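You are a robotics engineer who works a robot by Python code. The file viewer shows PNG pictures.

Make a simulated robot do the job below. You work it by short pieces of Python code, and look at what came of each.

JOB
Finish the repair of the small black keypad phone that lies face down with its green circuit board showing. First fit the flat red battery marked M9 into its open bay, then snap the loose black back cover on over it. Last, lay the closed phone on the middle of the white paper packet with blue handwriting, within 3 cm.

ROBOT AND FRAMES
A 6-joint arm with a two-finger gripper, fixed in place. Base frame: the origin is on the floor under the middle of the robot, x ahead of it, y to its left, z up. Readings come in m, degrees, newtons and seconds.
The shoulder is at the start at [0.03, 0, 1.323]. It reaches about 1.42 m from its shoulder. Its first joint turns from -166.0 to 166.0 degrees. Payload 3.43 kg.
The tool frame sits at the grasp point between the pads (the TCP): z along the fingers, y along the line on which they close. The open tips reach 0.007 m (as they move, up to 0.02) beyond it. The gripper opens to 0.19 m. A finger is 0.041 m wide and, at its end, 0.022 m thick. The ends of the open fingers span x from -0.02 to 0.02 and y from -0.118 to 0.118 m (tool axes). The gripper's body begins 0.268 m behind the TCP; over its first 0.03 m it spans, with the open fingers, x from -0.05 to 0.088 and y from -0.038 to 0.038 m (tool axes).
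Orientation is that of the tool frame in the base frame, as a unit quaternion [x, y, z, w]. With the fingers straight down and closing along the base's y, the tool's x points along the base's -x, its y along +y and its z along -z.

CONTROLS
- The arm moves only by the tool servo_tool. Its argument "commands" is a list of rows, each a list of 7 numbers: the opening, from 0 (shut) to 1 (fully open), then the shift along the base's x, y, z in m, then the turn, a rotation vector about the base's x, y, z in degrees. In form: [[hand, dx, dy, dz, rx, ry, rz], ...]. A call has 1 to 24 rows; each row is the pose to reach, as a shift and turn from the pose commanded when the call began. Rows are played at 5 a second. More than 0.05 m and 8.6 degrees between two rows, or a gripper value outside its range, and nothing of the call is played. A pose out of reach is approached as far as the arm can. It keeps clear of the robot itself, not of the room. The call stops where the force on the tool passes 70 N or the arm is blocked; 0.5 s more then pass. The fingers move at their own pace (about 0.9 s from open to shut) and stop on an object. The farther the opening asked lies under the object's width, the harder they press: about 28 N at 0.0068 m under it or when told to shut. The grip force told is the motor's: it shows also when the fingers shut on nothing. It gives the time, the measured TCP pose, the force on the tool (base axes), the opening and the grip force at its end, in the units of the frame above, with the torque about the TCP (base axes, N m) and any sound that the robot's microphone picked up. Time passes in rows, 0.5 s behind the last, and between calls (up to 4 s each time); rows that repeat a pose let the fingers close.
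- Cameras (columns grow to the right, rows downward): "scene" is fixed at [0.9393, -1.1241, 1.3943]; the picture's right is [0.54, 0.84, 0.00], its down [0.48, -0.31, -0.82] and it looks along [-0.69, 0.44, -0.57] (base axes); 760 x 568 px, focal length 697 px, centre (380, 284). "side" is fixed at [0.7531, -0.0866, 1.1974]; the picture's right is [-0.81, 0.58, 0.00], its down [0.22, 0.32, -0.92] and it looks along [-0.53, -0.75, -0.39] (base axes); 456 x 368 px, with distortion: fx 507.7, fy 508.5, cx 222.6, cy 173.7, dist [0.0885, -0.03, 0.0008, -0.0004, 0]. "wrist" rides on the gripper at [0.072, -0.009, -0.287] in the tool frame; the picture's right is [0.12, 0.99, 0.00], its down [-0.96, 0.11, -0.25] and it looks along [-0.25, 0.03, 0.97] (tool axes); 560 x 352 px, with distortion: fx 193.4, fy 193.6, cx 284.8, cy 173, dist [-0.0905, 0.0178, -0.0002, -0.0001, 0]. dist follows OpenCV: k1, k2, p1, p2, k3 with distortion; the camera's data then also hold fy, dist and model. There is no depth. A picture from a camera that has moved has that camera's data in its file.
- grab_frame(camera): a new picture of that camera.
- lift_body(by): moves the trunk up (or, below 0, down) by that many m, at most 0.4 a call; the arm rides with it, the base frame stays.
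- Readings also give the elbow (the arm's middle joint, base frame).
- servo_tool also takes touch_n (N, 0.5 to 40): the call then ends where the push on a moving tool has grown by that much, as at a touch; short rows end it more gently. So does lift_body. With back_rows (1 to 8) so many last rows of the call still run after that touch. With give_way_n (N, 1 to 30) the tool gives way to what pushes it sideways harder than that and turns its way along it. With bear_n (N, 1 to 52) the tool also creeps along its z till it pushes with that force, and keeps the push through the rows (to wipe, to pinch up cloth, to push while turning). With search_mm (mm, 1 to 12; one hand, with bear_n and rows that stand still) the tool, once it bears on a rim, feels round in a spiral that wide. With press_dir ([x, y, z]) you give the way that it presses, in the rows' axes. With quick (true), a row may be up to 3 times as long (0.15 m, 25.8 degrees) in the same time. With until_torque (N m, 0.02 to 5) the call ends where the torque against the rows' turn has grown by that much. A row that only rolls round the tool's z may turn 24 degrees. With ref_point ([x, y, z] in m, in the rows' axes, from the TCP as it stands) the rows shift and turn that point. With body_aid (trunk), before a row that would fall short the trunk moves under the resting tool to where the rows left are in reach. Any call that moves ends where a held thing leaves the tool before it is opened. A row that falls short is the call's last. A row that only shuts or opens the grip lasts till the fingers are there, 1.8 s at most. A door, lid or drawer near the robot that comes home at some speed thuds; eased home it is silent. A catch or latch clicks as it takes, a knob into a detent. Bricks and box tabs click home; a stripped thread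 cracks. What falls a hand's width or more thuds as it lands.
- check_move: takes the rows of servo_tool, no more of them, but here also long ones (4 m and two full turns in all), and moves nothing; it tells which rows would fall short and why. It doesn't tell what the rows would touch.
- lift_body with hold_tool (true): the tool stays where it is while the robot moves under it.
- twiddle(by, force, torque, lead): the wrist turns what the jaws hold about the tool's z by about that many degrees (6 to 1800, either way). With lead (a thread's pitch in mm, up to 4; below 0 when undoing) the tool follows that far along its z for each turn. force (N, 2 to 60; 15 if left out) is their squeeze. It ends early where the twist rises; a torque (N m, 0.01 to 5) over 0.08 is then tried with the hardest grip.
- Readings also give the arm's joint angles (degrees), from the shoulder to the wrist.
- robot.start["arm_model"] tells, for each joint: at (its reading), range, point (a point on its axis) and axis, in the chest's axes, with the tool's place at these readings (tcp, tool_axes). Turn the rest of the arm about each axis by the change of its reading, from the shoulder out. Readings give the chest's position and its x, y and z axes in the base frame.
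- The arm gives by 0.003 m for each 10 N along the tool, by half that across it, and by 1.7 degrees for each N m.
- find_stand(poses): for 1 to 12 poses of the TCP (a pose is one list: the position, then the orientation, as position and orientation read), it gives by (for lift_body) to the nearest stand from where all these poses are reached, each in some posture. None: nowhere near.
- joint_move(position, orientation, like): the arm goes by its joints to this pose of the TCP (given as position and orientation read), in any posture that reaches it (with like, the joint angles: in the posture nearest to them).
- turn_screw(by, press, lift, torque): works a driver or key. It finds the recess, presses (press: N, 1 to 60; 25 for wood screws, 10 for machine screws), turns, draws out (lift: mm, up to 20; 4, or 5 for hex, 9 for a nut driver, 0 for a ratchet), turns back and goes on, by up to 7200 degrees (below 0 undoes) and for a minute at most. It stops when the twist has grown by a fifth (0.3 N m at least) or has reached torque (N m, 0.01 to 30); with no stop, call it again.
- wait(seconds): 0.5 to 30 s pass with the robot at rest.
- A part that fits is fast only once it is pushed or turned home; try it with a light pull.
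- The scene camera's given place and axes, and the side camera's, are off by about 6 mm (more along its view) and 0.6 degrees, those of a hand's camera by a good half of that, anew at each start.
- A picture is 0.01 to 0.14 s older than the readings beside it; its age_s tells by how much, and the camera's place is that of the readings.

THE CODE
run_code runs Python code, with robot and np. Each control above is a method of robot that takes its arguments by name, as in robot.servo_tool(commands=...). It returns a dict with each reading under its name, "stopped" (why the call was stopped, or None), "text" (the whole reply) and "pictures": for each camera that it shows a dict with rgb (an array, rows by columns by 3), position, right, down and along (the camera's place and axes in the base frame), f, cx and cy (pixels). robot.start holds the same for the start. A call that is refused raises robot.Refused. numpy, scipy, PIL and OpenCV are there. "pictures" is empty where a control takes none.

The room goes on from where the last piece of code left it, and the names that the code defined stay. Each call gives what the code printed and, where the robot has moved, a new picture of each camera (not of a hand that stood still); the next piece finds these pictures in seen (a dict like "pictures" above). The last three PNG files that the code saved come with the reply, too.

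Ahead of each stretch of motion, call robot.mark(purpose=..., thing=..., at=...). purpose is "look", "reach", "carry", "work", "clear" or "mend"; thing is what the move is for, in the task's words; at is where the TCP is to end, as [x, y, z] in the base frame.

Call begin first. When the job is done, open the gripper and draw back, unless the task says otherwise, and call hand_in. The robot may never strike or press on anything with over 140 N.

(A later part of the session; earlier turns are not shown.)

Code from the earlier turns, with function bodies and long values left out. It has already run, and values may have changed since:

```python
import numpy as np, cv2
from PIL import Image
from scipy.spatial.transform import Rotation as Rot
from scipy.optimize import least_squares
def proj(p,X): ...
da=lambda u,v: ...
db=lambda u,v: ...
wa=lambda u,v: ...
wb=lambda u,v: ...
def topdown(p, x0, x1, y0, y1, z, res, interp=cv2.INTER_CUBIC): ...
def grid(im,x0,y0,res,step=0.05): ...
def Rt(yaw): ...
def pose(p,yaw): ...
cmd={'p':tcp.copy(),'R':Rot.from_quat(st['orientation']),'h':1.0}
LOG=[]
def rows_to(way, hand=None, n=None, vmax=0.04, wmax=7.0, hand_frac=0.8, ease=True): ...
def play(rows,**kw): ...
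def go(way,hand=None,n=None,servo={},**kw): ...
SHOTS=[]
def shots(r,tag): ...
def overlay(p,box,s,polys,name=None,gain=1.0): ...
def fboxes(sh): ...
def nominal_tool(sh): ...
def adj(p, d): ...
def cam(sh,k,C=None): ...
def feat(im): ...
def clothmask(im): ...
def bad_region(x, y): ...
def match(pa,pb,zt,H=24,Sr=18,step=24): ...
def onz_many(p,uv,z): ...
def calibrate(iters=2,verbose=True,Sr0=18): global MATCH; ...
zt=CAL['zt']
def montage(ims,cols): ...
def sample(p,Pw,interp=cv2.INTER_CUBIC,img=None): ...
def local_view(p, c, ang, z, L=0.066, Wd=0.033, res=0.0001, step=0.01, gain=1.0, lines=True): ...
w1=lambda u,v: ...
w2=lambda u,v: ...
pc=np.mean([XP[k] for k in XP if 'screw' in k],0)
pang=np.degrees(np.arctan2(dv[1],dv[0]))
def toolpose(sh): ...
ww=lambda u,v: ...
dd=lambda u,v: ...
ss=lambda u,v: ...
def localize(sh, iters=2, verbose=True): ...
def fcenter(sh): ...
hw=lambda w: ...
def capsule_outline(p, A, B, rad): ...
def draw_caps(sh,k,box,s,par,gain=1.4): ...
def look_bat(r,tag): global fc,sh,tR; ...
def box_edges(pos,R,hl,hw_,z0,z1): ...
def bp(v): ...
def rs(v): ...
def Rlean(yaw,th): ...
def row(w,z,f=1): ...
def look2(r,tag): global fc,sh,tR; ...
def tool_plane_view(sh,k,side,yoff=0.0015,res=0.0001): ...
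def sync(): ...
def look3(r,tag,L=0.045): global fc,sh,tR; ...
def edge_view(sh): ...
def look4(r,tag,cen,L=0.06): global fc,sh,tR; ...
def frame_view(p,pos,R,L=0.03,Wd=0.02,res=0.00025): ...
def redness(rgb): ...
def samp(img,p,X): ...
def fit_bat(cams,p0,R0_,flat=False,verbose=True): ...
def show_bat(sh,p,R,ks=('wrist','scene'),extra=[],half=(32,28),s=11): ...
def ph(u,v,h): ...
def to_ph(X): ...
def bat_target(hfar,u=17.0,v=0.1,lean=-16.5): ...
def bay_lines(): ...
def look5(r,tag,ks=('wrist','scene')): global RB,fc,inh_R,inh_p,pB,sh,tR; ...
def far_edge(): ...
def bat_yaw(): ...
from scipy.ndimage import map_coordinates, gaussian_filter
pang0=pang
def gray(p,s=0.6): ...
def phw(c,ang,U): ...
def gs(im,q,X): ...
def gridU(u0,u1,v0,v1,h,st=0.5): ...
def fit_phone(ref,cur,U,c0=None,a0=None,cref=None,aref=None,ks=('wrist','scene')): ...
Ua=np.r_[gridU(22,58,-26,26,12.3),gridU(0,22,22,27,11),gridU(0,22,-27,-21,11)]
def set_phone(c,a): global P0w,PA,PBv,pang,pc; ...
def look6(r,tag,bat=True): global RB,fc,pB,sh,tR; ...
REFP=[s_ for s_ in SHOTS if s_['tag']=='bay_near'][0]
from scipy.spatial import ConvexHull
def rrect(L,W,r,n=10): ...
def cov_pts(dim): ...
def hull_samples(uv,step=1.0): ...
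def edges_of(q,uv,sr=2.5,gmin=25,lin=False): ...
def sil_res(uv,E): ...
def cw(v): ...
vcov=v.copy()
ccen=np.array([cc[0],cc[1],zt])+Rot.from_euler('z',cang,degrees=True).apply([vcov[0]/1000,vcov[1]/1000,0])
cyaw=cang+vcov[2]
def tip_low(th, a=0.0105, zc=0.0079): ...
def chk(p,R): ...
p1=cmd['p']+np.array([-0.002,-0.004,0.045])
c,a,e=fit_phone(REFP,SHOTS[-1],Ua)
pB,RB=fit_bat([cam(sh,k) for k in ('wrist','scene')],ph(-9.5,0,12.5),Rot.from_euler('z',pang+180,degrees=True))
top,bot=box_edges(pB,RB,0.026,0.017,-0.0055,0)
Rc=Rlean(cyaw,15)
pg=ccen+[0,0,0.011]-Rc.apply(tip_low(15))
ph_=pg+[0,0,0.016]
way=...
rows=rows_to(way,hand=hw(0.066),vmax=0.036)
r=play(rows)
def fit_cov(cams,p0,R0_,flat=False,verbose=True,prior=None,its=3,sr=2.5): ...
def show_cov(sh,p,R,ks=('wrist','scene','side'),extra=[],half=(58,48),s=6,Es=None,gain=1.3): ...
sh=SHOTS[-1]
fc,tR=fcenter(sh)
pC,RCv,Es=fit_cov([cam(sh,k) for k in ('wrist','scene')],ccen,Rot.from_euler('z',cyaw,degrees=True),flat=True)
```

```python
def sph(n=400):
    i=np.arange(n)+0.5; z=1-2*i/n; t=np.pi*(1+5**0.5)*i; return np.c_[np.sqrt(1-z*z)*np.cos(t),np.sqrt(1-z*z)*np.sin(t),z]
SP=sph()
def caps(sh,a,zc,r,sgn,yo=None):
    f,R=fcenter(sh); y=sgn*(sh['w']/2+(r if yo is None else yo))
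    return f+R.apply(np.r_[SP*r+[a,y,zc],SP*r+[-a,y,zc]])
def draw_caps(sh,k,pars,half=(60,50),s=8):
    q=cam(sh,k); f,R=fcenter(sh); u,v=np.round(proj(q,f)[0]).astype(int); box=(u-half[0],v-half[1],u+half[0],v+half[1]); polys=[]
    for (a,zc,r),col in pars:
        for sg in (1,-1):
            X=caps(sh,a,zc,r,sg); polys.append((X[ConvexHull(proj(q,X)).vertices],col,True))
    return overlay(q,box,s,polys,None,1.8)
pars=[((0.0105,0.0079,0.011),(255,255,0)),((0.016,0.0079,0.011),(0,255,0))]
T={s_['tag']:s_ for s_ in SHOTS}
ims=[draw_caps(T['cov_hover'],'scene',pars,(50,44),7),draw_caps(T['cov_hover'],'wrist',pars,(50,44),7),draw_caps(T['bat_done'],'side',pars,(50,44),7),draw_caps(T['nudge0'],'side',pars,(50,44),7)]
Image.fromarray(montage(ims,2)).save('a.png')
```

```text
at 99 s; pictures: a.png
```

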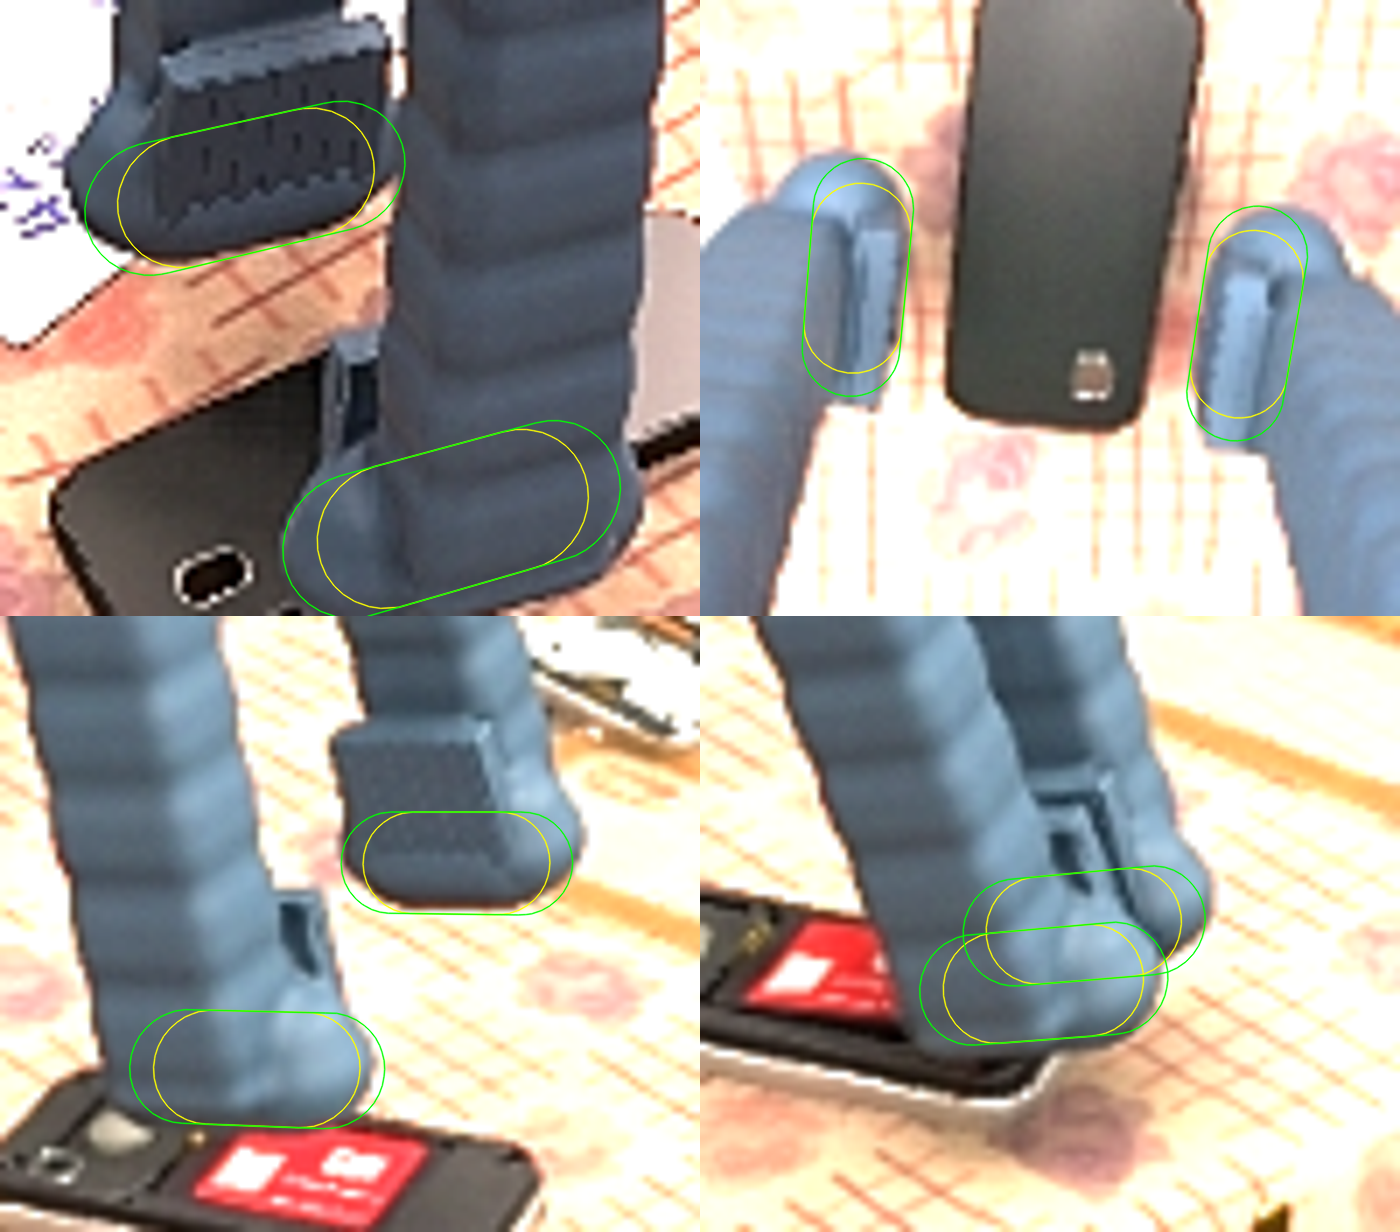

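```python
for s_ in SHOTS[2:19]:
    try:
        f,R=fcenter(s_); print(s_['tag'],round(s_['w'],4),np.round((f[2]-zt)*1000,1),np.round(R.as_euler('xyz',degrees=True),1))
    except Exception as e: print(s_['tag'],e)
for r_ in LOG[:32]: print(r_['time'],r_['grip_width'],r_['grip_force'],r_['force'],r_['position'][2],r_['stopped'])
def fedges(q,uv,sr=2.5):
    rgb=np.asarray(q['rgb']).astype(np.float32); Rr=rgb[...,0]
    P,N=hull_samples(uv); ts=np.arange(-sr-1,sr+1.01,0.1); S=P[:,None]+N[:,None]*ts[None,:,None]-0.5
    a=map_coordinates(Rr,[S[...,1],S[...,0]],order=3,mode='nearest'); bb=map_coordinates(rgb[...,2],[S[...,1],S[...,0]],order=1,mode='nearest')
    g=a[:,10:]-a[:,:-10]; tm=ts[5:-5]; j=g.argmax(1); gm=g.max(1)
    ok=(gm>25)&(j>3)&(j<len(tm)-4)&((a-bb)[:,-5:].mean(1)>20)&((a-bb)[:,:5].mean(1)<0)
    w=np.clip(g-0.5*gm[:,None],0,None)*(abs(tm[None]-tm[j][:,None])<1.3); t=(w*tm).sum(1)/(w.sum(1)+1e-9)
    return (P+N*t[:,None])[ok]
VV=[(T['cov_hover'],'scene'),(T['cov_hover'],'wrist'),(T['cov_hover'],'side'),(T['bat_done'],'side'),(T['bat_done'],'scene'),(T['bat_done'],'wrist'),(T['hover_bat'],'scene'),(T['hover_bat'],'wrist'),(T['lean_hover'],'scene')]
v=np.array([13,4,15,15.])
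for it in range(4):
    EE=[(s_,cam(s_,k),sg,fedges(cam(s_,k),proj(cam(s_,k),caps(s_,*(v[:3]/1000),sg,v[3]/1000)),sr=2.5 if it<2 else 1.2)) for s_,k in VV for sg in (1,-1)]
    s=least_squares(lambda v:np.concatenate([sil_res(proj(q,caps(s_,*(v[:3]/1000),sg,v[3]/1000)),E) for s_,q,sg,E in EE if len(E)>3]),v,loss='cauchy',f_scale=0.3); v=s.x
    print(np.round(v,2),np.sqrt((s.fun**2).mean()),len(s.fun))
vtip=v.copy()
def draw_caps2(sh,k,v,half=(50,44),s=7):
    q=cam(sh,k); f,R=fcenter(sh); u,w=np.round(proj(q,f)[0]).astype(int); box=(u-half[0],w-half[1],u+half[0],w+half[1]); polys=[]
    for sg in (1,-1):
        X=caps(sh,*(v[:3]/1000),sg,v[3]/1000); polys.append((X[ConvexHull(proj(q,X)).vertices],(255,255,0),True))
    return overlay(q,box,s,polys,None,1.6)
Image.fromarray(montage([draw_caps2(s_,k,vtip) for s_,k in (VV[0],VV[1],VV[3],VV[4])],2)).save('a.png')
```

```text
hover_bat 0.0504 46.7 [-180.    -0.    89.8]
touch_table 0.0503 18.8 [-1.799e+02 -1.000e-01  8.930e+01]
grip_bat 0.0271 21.6 [-179.9   -0.    89.4]
grip_bat2 0.0264 21.0 [-1.798e+02 -1.000e-01  8.930e+01]
touch2 0.0432 19.0 [-1.797e+02 -1.000e-01  8.930e+01]
grip_bat3 0.0314 18.9 [-180.     0.    89.4]
grip_bat4 0.0292 20.5 [-1.798e+02  1.000e-01  8.940e+01]
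grip_bat5 0.0313 20.5 [-179.8    0.2   89.3]
grip_bat6 0.0313 19.0 [-1.799e+02  1.000e-01  8.930e+01]
grip_bat7 0.028 21.2 [-1.796e+02  1.000e-01  8.920e+01]
lean_hover 0.0472 32.9 [179.9  15.1  89.1]
lean_touch 0.0472 21.5 [-179.9   14.8   89.1]
lean_grip1 0.031 21.6 [-179.8   14.6   89.2]
lean_grip2 0.0308 21.8 [-179.6   14.7   89.1]
lean_grip3 0.03 21.9 [-179.6   14.6   89.1]
lift_bat 0.0296 26.8 [-179.6   14.7   89.1]
lift_bat2 0.025 25.6 [-179.9   15.    89.1]
3.4 0.0504 0.0 [-0.8, -0.2, -0.2] 0.8902 None
6.5 0.0504 0.2 [-0.1, 0.3, -0.2] 0.8074 None
9.3 0.0503 0.0 [-0.6, 0.7, 1.3] 0.7801 stopped in row 11: the force on the tool changed by as much as was asked; the commanded pose now lies on the row's line, as far along as the tool got
11.3 0.0271 0.5 [-0.8, 0.0, 1.2] 0.7838 None
13.7 0.0264 1.3 [-0.8, 0.7, 7.0] 0.7836 None
16.4 0.0432 0.1 [-0.8, 0.0, 5.8] 0.7811 None
19.2 0.0314 0.7 [0.3, 0.5, 3.7] 0.7806 None
20.2 0.0292 3.2 [0.6, 0.2, 6.2] 0.7816 None
23.2 0.0313 0.0 [0.7, 1.8, 8.6] 0.7832 None
27.2 0.0313 0.1 [0.4, 1.0, 7.2] 0.7811 None
28.3 0.028 1.5 [2.1, 0.6, 8.9] 0.7829 None
30.2 0.0472 0.1 [-0.3, 0.2, -0.5] 0.7953 None
31.8 0.0472 0.0 [-0.6, 2.5, 5.1] 0.7845 None
34.0 0.031 0.1 [-0.9, 0.7, 6.2] 0.7846 None
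35.6 0.0308 0.4 [-1.4, 0.1, 3.0] 0.7848 stopped in row 4: the held thing left the tool; the commanded pose is now the measured one
36.6 0.03 9.9 [0.2, -0.1, 3.3] 0.7849 None
37.8 0.0296 0.1 [0.8, 0.5, -0.3] 0.7891 stopped in row 4: the held thing left the tool; the commanded pose is now the measured one
41.6 0.025 0.1 [0.0, 0.0, 0.2] 0.7879 stopped in row 15: the held thing left the tool; the commanded pose is now the measured one
43.2 0.0 25.1 [0.0, -0.1, 1.1] 0.7858 None
46.0 0.0 22.5 [-1.6, -1.8, 5.6] 0.7854 None
51.3 0.0 22.4 [-0.8, -2.7, 4.2] 0.7856 None
52.9 0.0 22.0 [-0.2, -1.5, 4.2] 0.7856 None
54.9 0.0 25.6 [-0.6, 0.2, 0.5] 0.7827 None
56.8 0.0 25.7 [0.0, -0.9, 1.4] 0.7816 stopped in row 7: the force on the tool changed by as much as was asked; the commanded pose now lies on the row's line, as far along as the tool got
58.4 0.0 22.4 [-0.6, -1.5, 1.3] 0.7869 None
63.6 0.0 22.3 [1.4, 0.5, 3.6] 0.7857 None
66.3 0.0 21.7 [1.0, -0.4, 4.1] 0.7855 None
68.2 0.0 21.9 [0.6, -0.8, 2.4] 0.7849 None
69.9 0.0445 0.0 [-0.3, -0.4, -0.3] 0.7877 None
71.4 0.0445 0.6 [-0.1, -0.8, 2.3] 0.778 None
72.5 0.0445 0.0 [1.0, -0.2, 0.1] 0.7751 None
74.3 0.0342 16.8 [0.1, 0.3, 1.5] 0.7766 None
[12.46  4.1  15.75 15.64] 0.5859674554425787 977
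[12.46  4.1  15.75 15.63] 0.6049567477144268 988
[12.7   4.51 15.61 15.59] 0.4326141206177296 772
[12.77  4.58 15.58 15.58] 0.4026782880573578 732
at 99 s; pictures: a.png
```

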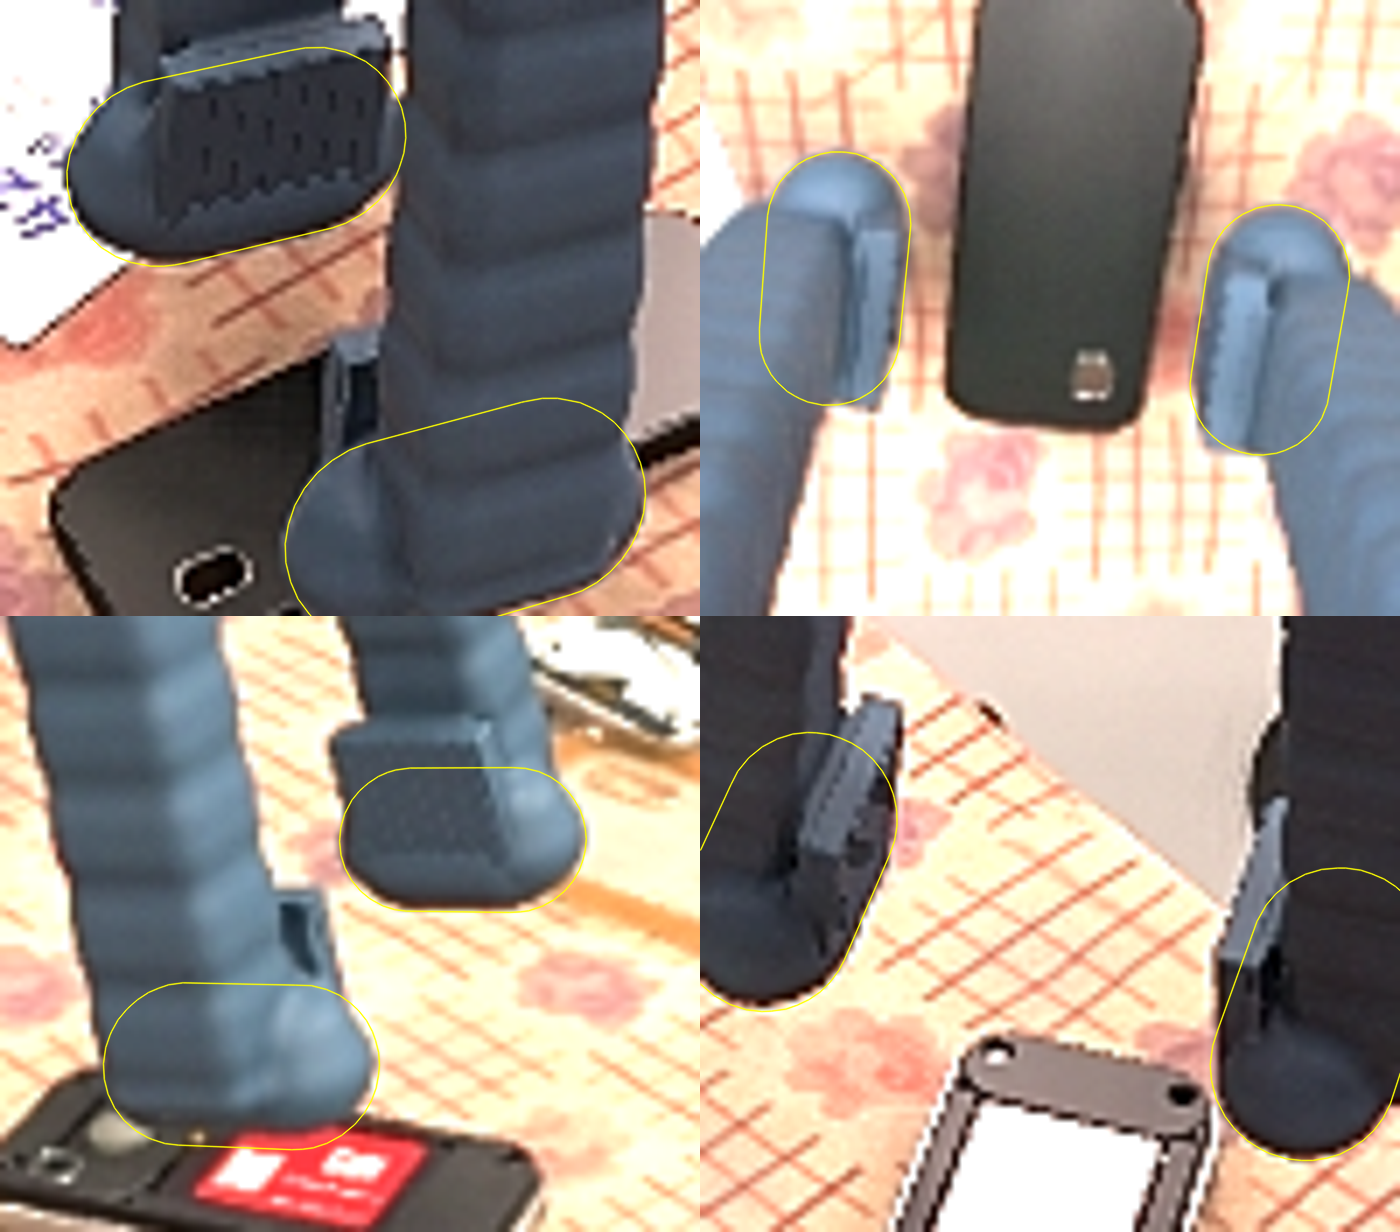

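```python
cyaw=-87.75
Rc=Rlean(cyaw,15); ua=np.array([np.cos(np.radians(cyaw)),np.sin(np.radians(cyaw)),0])
ft=np.array([pC[0],pC[1],zt+0.0215])+ua*0.0095
Rcmd=Rot.from_rotvec(0.8*(Rc*tR.inv()).as_rotvec())*cmd['R']
tgt=cmd['p']+(ft-fc); print(ft,tgt)
r=go([(tgt+[0,0,0.005],Rcmd),(tgt+[0,0,-0.0015],Rcmd)],hand=hw(0.057),n=7,hand_frac=0.5,servo=dict(touch_n=2.5))
def lookc(r,tag,flat=False,ks=('wrist','scene'),extra=[]):
    global sh,fc,tR,pC,RCv
    shots(r,tag); sh=SHOTS[-1]; localize(sh); fc,tR=fcenter(sh); print('fc',np.round(fc,4),'h',round((fc[2]-zt)*1000,1),np.round(tR.as_euler('xyz',degrees=True),1))
    pC,RCv,Es=fit_cov([cam(sh,k) for k in ks],pC,RCv,flat=flat)
    print('fc in cover frame',np.round(RCv.inv().apply(fc-pC)*1000,1))
    Image.fromarray(montage(show_cov(sh,pC,RCv,Es=Es,extra=extra),2)).save('a.png')
lookc(r,'cov_touch',flat=True)
```

```text
[ 0.34277732 -1.0207429   0.78285862] [ 0.34381347 -1.02179344  0.78206088]
time: 100.8
position: [0.345, -1.0224, 0.7826]
orientation: [0.686, 0.716, -0.089, 0.095]
force: [-0.2, -0.6, 2.2]
ft_torque: [0.05, 0.09, -0.01]
grip_width: 0.057
grip_force: 0.7
joint angles: [71.3, 81.9, 0.0, 37.7, -5.4, 46.3, 19.5]
elbow: [0.2114, -0.5418, 1.3574]
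joints allow a turn about the tool's z of: [150.0, -190.0]
trunk travel left (down, up): [-0.3, 0.14]
chest position: [0.0008, -0.0, 1.3224]
chest axes: [[1.0, 0.0, -0.0004], [0.0, 1.0, 0.0001], [0.0004, -0.0001, 1.0]]
stopped in row 7: the force on the tool changed by as much as was asked; the commanded pose now lies on the row's line, as far along as the tool got
cmd [ 0.345  -1.0224  0.7826] n rows 7
cov_touch 132 rms 0.095 [-0.9  0.6  0.   0.5 -1.4 -1.2]
fc [ 0.3423 -1.0205  0.7828] h 21.4 [180.   14.7  92.4]
cover [ 0.3423 -1.0112  0.7614] h 0.0 euler [  0.  -0. -88.] rms 0.335 [142, 142]
fc in cover frame [ 9.3 -0.4 21.4]
at 101 s; pictures: scene, wrist, side, a.png
```

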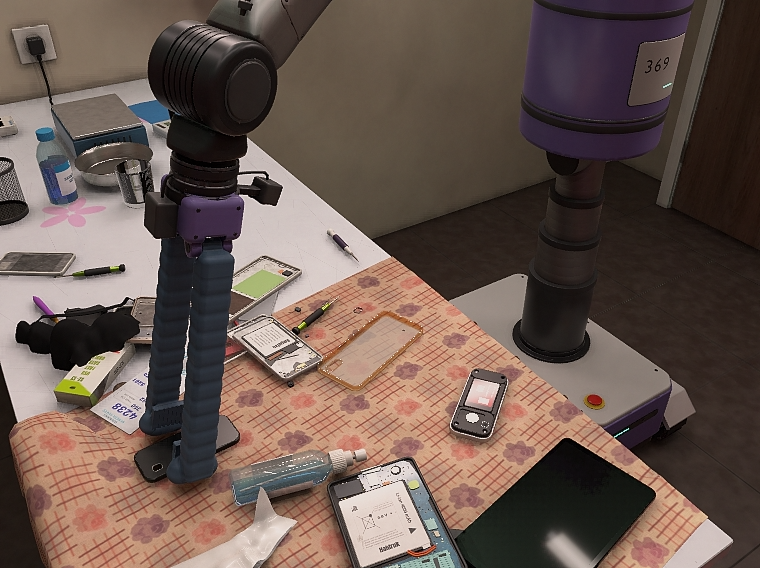

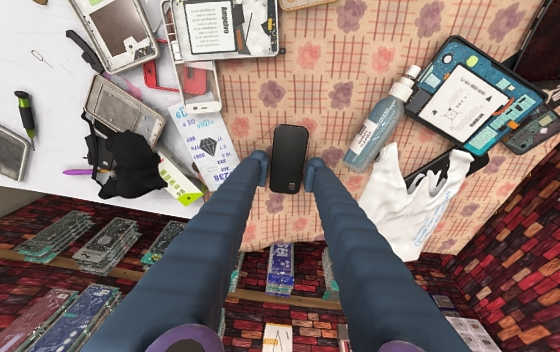

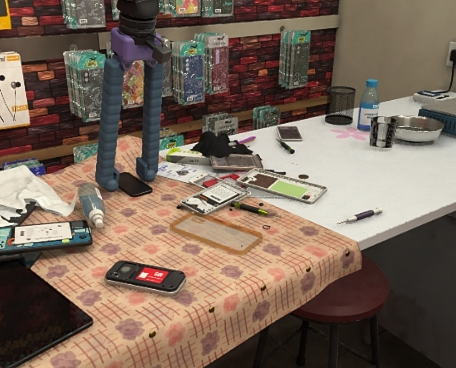

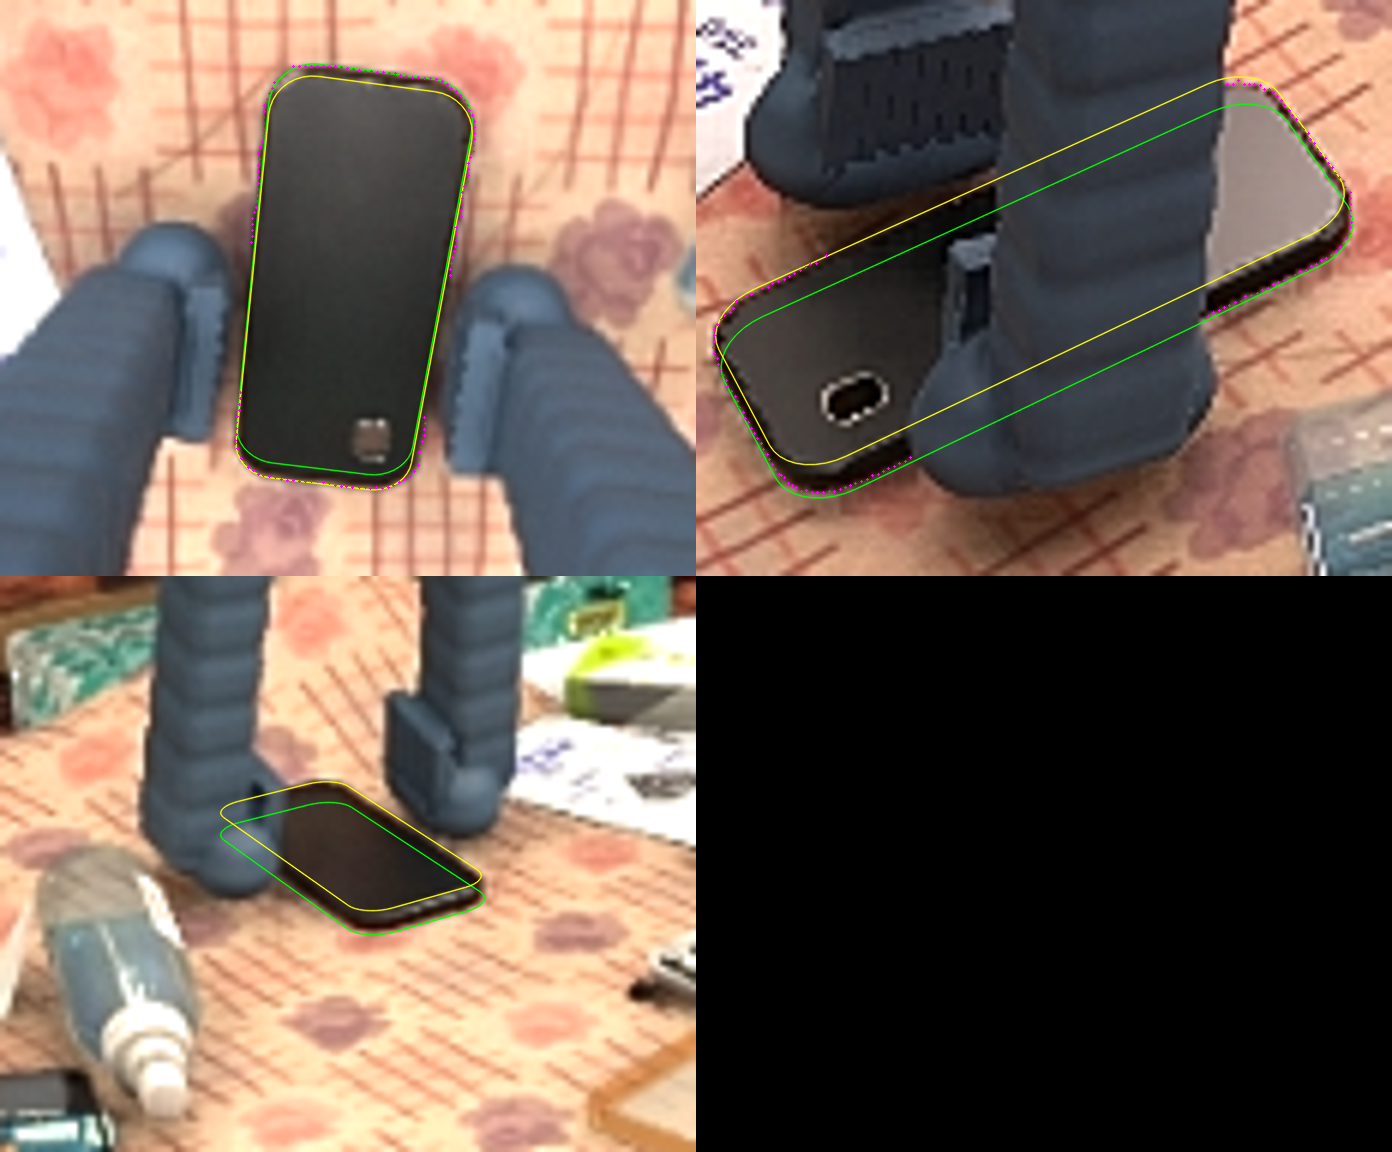

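```python
rows=[[hw(w),0,0,0,0,0,0] for w in (0.0505,0.047,0.0435,0.0435)]
r=play(rows)
lookc(r,'cov_grip')
```

```text
time: 102.5
position: [0.3452, -1.0211, 0.7834]
orientation: [0.689, 0.713, -0.086, 0.095]
force: [-1.2, 0.5, 4.0]
mean force: [-0.7, 0.03, 3.43]
ft_torque: [0.02, 0.01, 0.0]
grip_width: 0.0499
grip_force: 16.6
joint angles: [71.4, 81.7, 0.0, 38.1, -5.2, 46.0, 19.8]
elbow: [0.2104, -0.539, 1.3599]
joints allow a turn about the tool's z of: [150.0, -190.0]
trunk travel left (down, up): [-0.3, 0.14]
chest position: [0.0007, 0.0001, 1.3224]
chest axes: [[1.0, 0.0, -0.0004], [0.0, 1.0, -0.0001], [0.0004, 0.0001, 1.0]]
cmd [ 0.345  -1.0224  0.7826] n rows 4
cov_grip 132 rms 0.131 [-1.1  0.5  0.   0.4 -1.1 -1.1]
fc [ 0.3426 -1.0204  0.7834] h 22.0 [179.6  14.8  91.9]
cover [ 0.3425 -1.011   0.7614] h 0.1 euler [ -1.7   0.2 -88.2] rms 0.326 [122, 144]
fc in cover frame [ 9.3 -0.9 22. ]
at 103 s; pictures: scene, wrist, side, a.png
```

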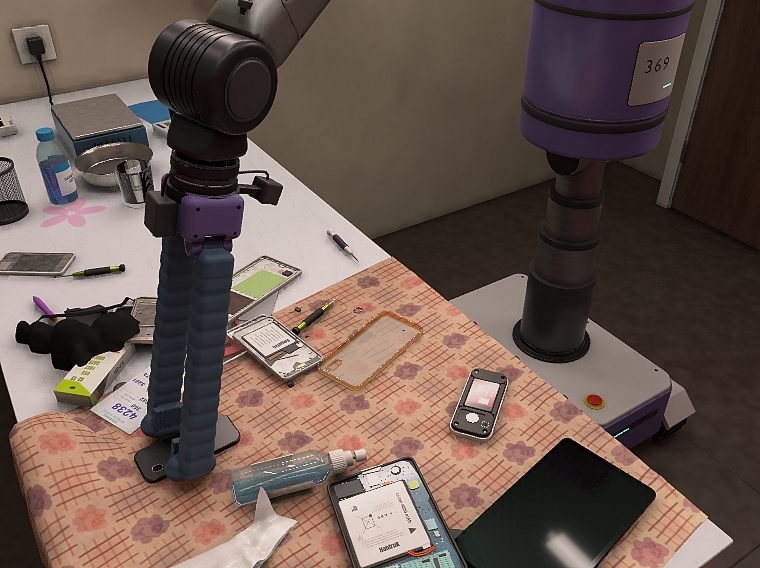

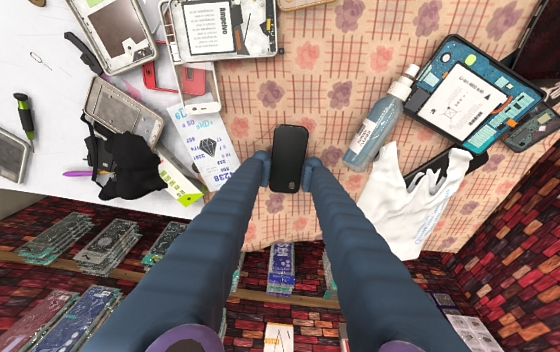

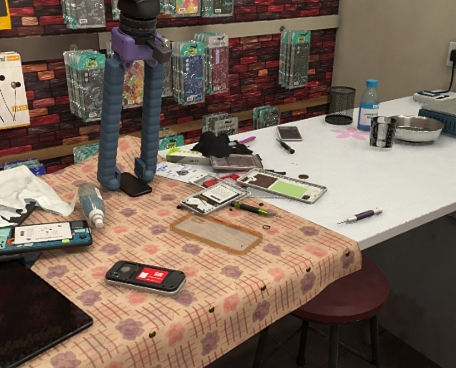

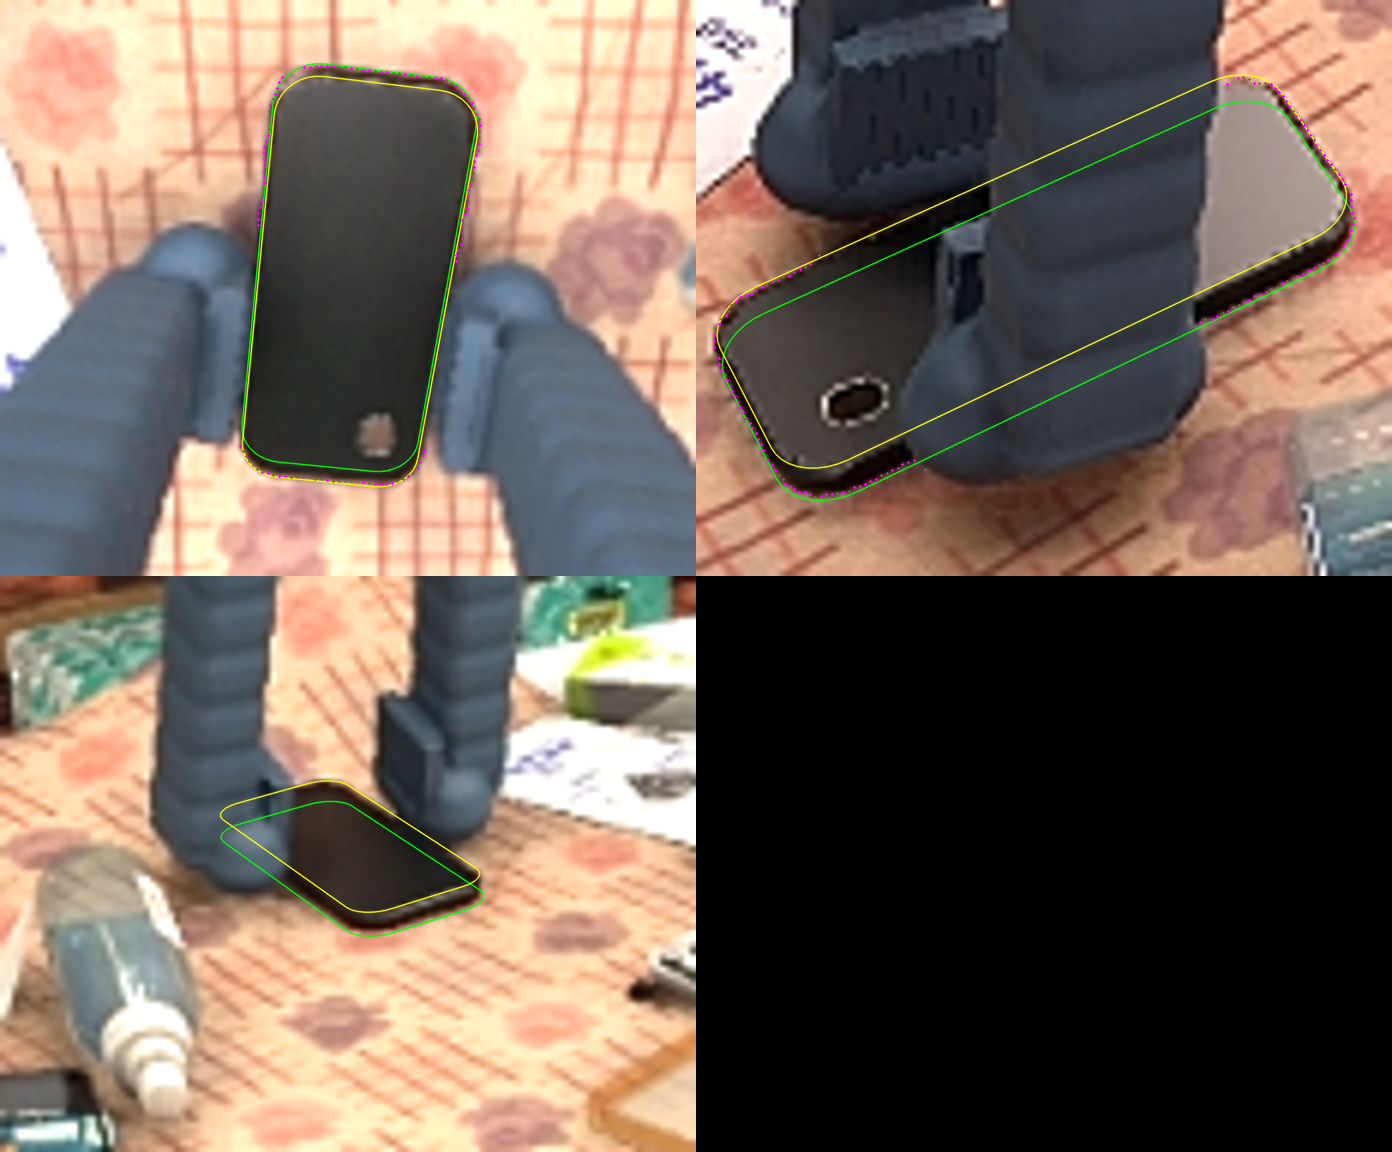

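```python
robot.mark(purpose="carry",thing="black back cover",at=[float(x) for x in ph(9.4,0,27.5)])
r=go([(cmd['p']+[0,0,0.012],cmd['R'])],n=4)
inC_p=tR.inv().apply(pC-fc); inC_R=tR.inv()*RCv
def lookh(r,tag,ks=('wrist','scene'),extra=[],half=(58,48),s=6):
    global sh,fc,tR,pC,RCv,inC_p,inC_R
    shots(r,tag); sh=SHOTS[-1]; localize(sh); fc,tR=fcenter(sh); print('fc',np.round(fc,4),'h',round((fc[2]-zt)*1000,1),np.round(tR.as_euler('xyz',degrees=True),1))
    pC,RCv,Es=fit_cov([cam(sh,k) for k in ks],fc+tR.apply(inC_p),tR*inC_R)
    inC_p=tR.inv().apply(pC-fc); inC_R=tR.inv()*RCv
    print('fc in cover frame',np.round(RCv.inv().apply(fc-pC)*1000,1))
    Image.fromarray(montage(show_cov(sh,pC,RCv,Es=Es,extra=extra,half=half,s=s),2)).save('a.png')
lookh(r,'cov_lift')
```

```text
time: 103.7
position: [0.3453, -1.022, 0.7929]
orientation: [0.689, 0.714, -0.086, 0.095]
force: [-0.3, 0.1, -0.4]
ft_torque: [0.03, 0.01, 0.0]
grip_width: 0.0496
grip_force: 16.6
joint angles: [71.4, 80.9, 0.0, 38.6, -5.3, 46.3, 19.8]
elbow: [0.2124, -0.5396, 1.3668]
joints allow a turn about the tool's z of: [150.0, -190.0]
trunk travel left (down, up): [-0.3, 0.14]
chest position: [0.0009, -0.0001, 1.3224]
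chest axes: [[1.0, 0.0, -0.0006], [0.0, 1.0, 0.0001], [0.0006, -0.0001, 1.0]]
cmd [ 0.345  -1.0224  0.7946] n rows 4
cov_lift 136 rms 0.096 [ 0.7  0.3  0.1 -0.2 -2.6 -1.9]
fc [ 0.3429 -1.0207  0.793 ] h 31.6 [179.7  14.8  92. ]
cover [ 0.343  -1.0114  0.7711] h 9.7 euler [ -1.6   0.4 -88.1] rms 0.294 [118, 120]
fc in cover frame [ 9.2 -1.  22. ]
at 104 s; pictures: scene, wrist, side, a.png
```

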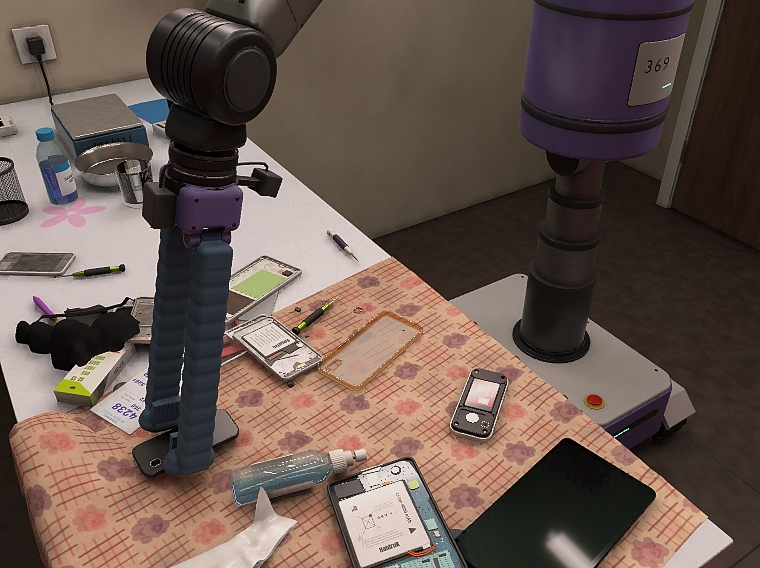

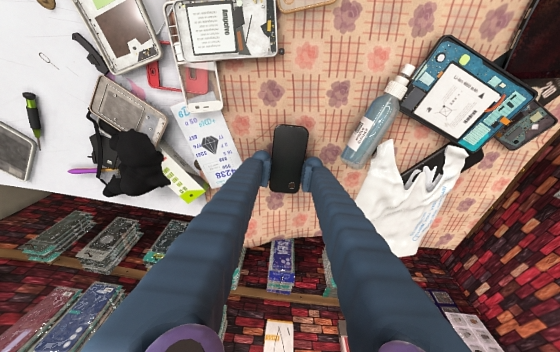

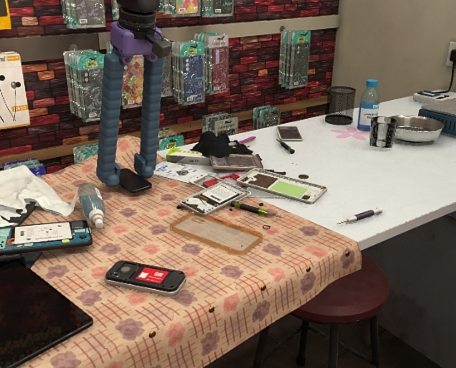

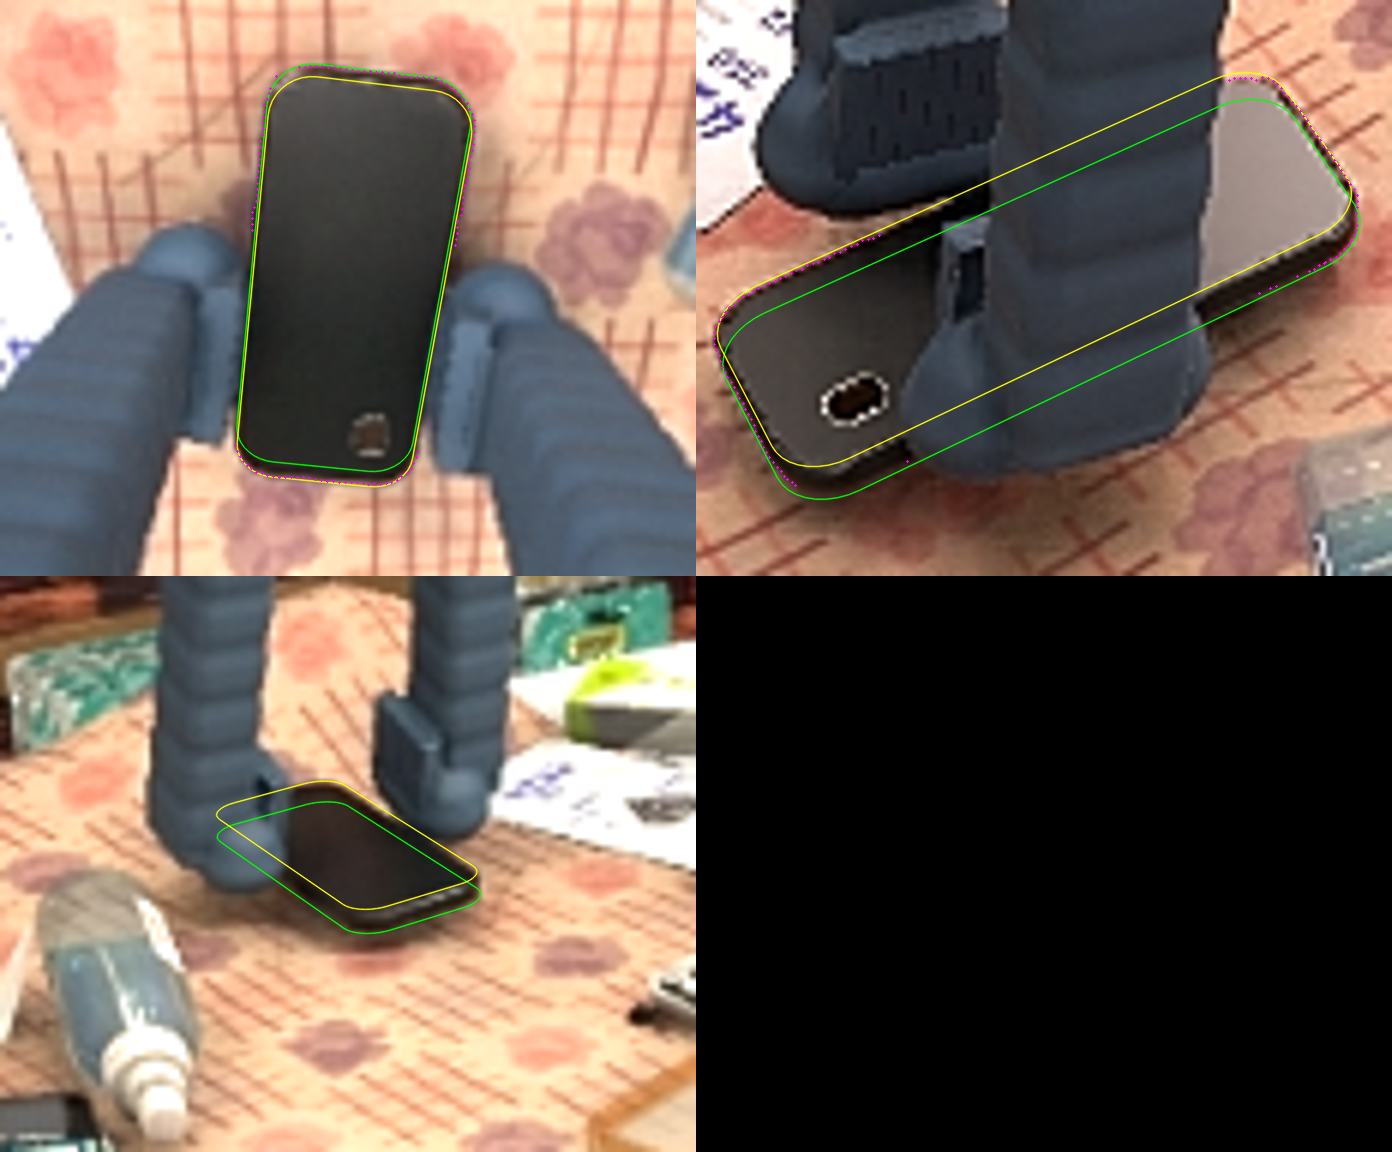

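```python
T={s_['tag']:s_ for s_ in SHOTS}
ims=[local_view(cam(T['bat_done'],'wrist'),pc,pang,zt+0.012,L=0.066,Wd=0.033,res=0.0001,gain=1.4),
     local_view(cam(T['cov_lift'],'scene'),pc,pang,zt+0.012,L=0.066,Wd=0.033,res=0.0001,gain=1.4)]
Image.fromarray(montage(ims,1)).save('a.png')
def ph_outline(L,W,r,h): 
    o=rrect(L,W,r); return phw(pc,pang,np.c_[o,np.full(len(o),h)])
q=cam(T['cov_lift'],'side'); u,v=np.round(proj(q,ph(0,0,8))[0]).astype(int)
a=overlay(q,(u-48,v-24,u+48,v+24),14,[(ph_outline(117,50.5,11,0),(0,255,0),True),(ph_outline(117,50.5,11,5.5),(255,255,0),True),(ph_outline(113,47,9.5,12.2),(0,255,255),True)],None,1.5)
b=overlay(q,(u-48,v-24,u+48,v+24),14,[],None,1.5)
Image.fromarray(montage([a,b],1)).save('b.png')
q=cam(T['cov_lift'],'scene'); u,v=np.round(proj(q,ph(0,0,8))[0]).astype(int)
a=overlay(q,(u-36,v-42,u+36,v+42),10,[(ph_outline(117,50.5,11,0),(0,255,0),True),(ph_outline(117,50.5,11,5.5),(255,255,0),True),(ph_outline(113,47,9.5,12.2),(0,255,255),True)],None,1.3)
b=overlay(q,(u-36,v-42,u+36,v+42),10,[],None,1.3)
Image.fromarray(montage([a,b],2)).save('c.png'); print(pc,pang)
```

```text
[ 0.4750586  -0.67988079] -53.434828922956314
at 104 s; pictures: a.png, b.png, c.png
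```

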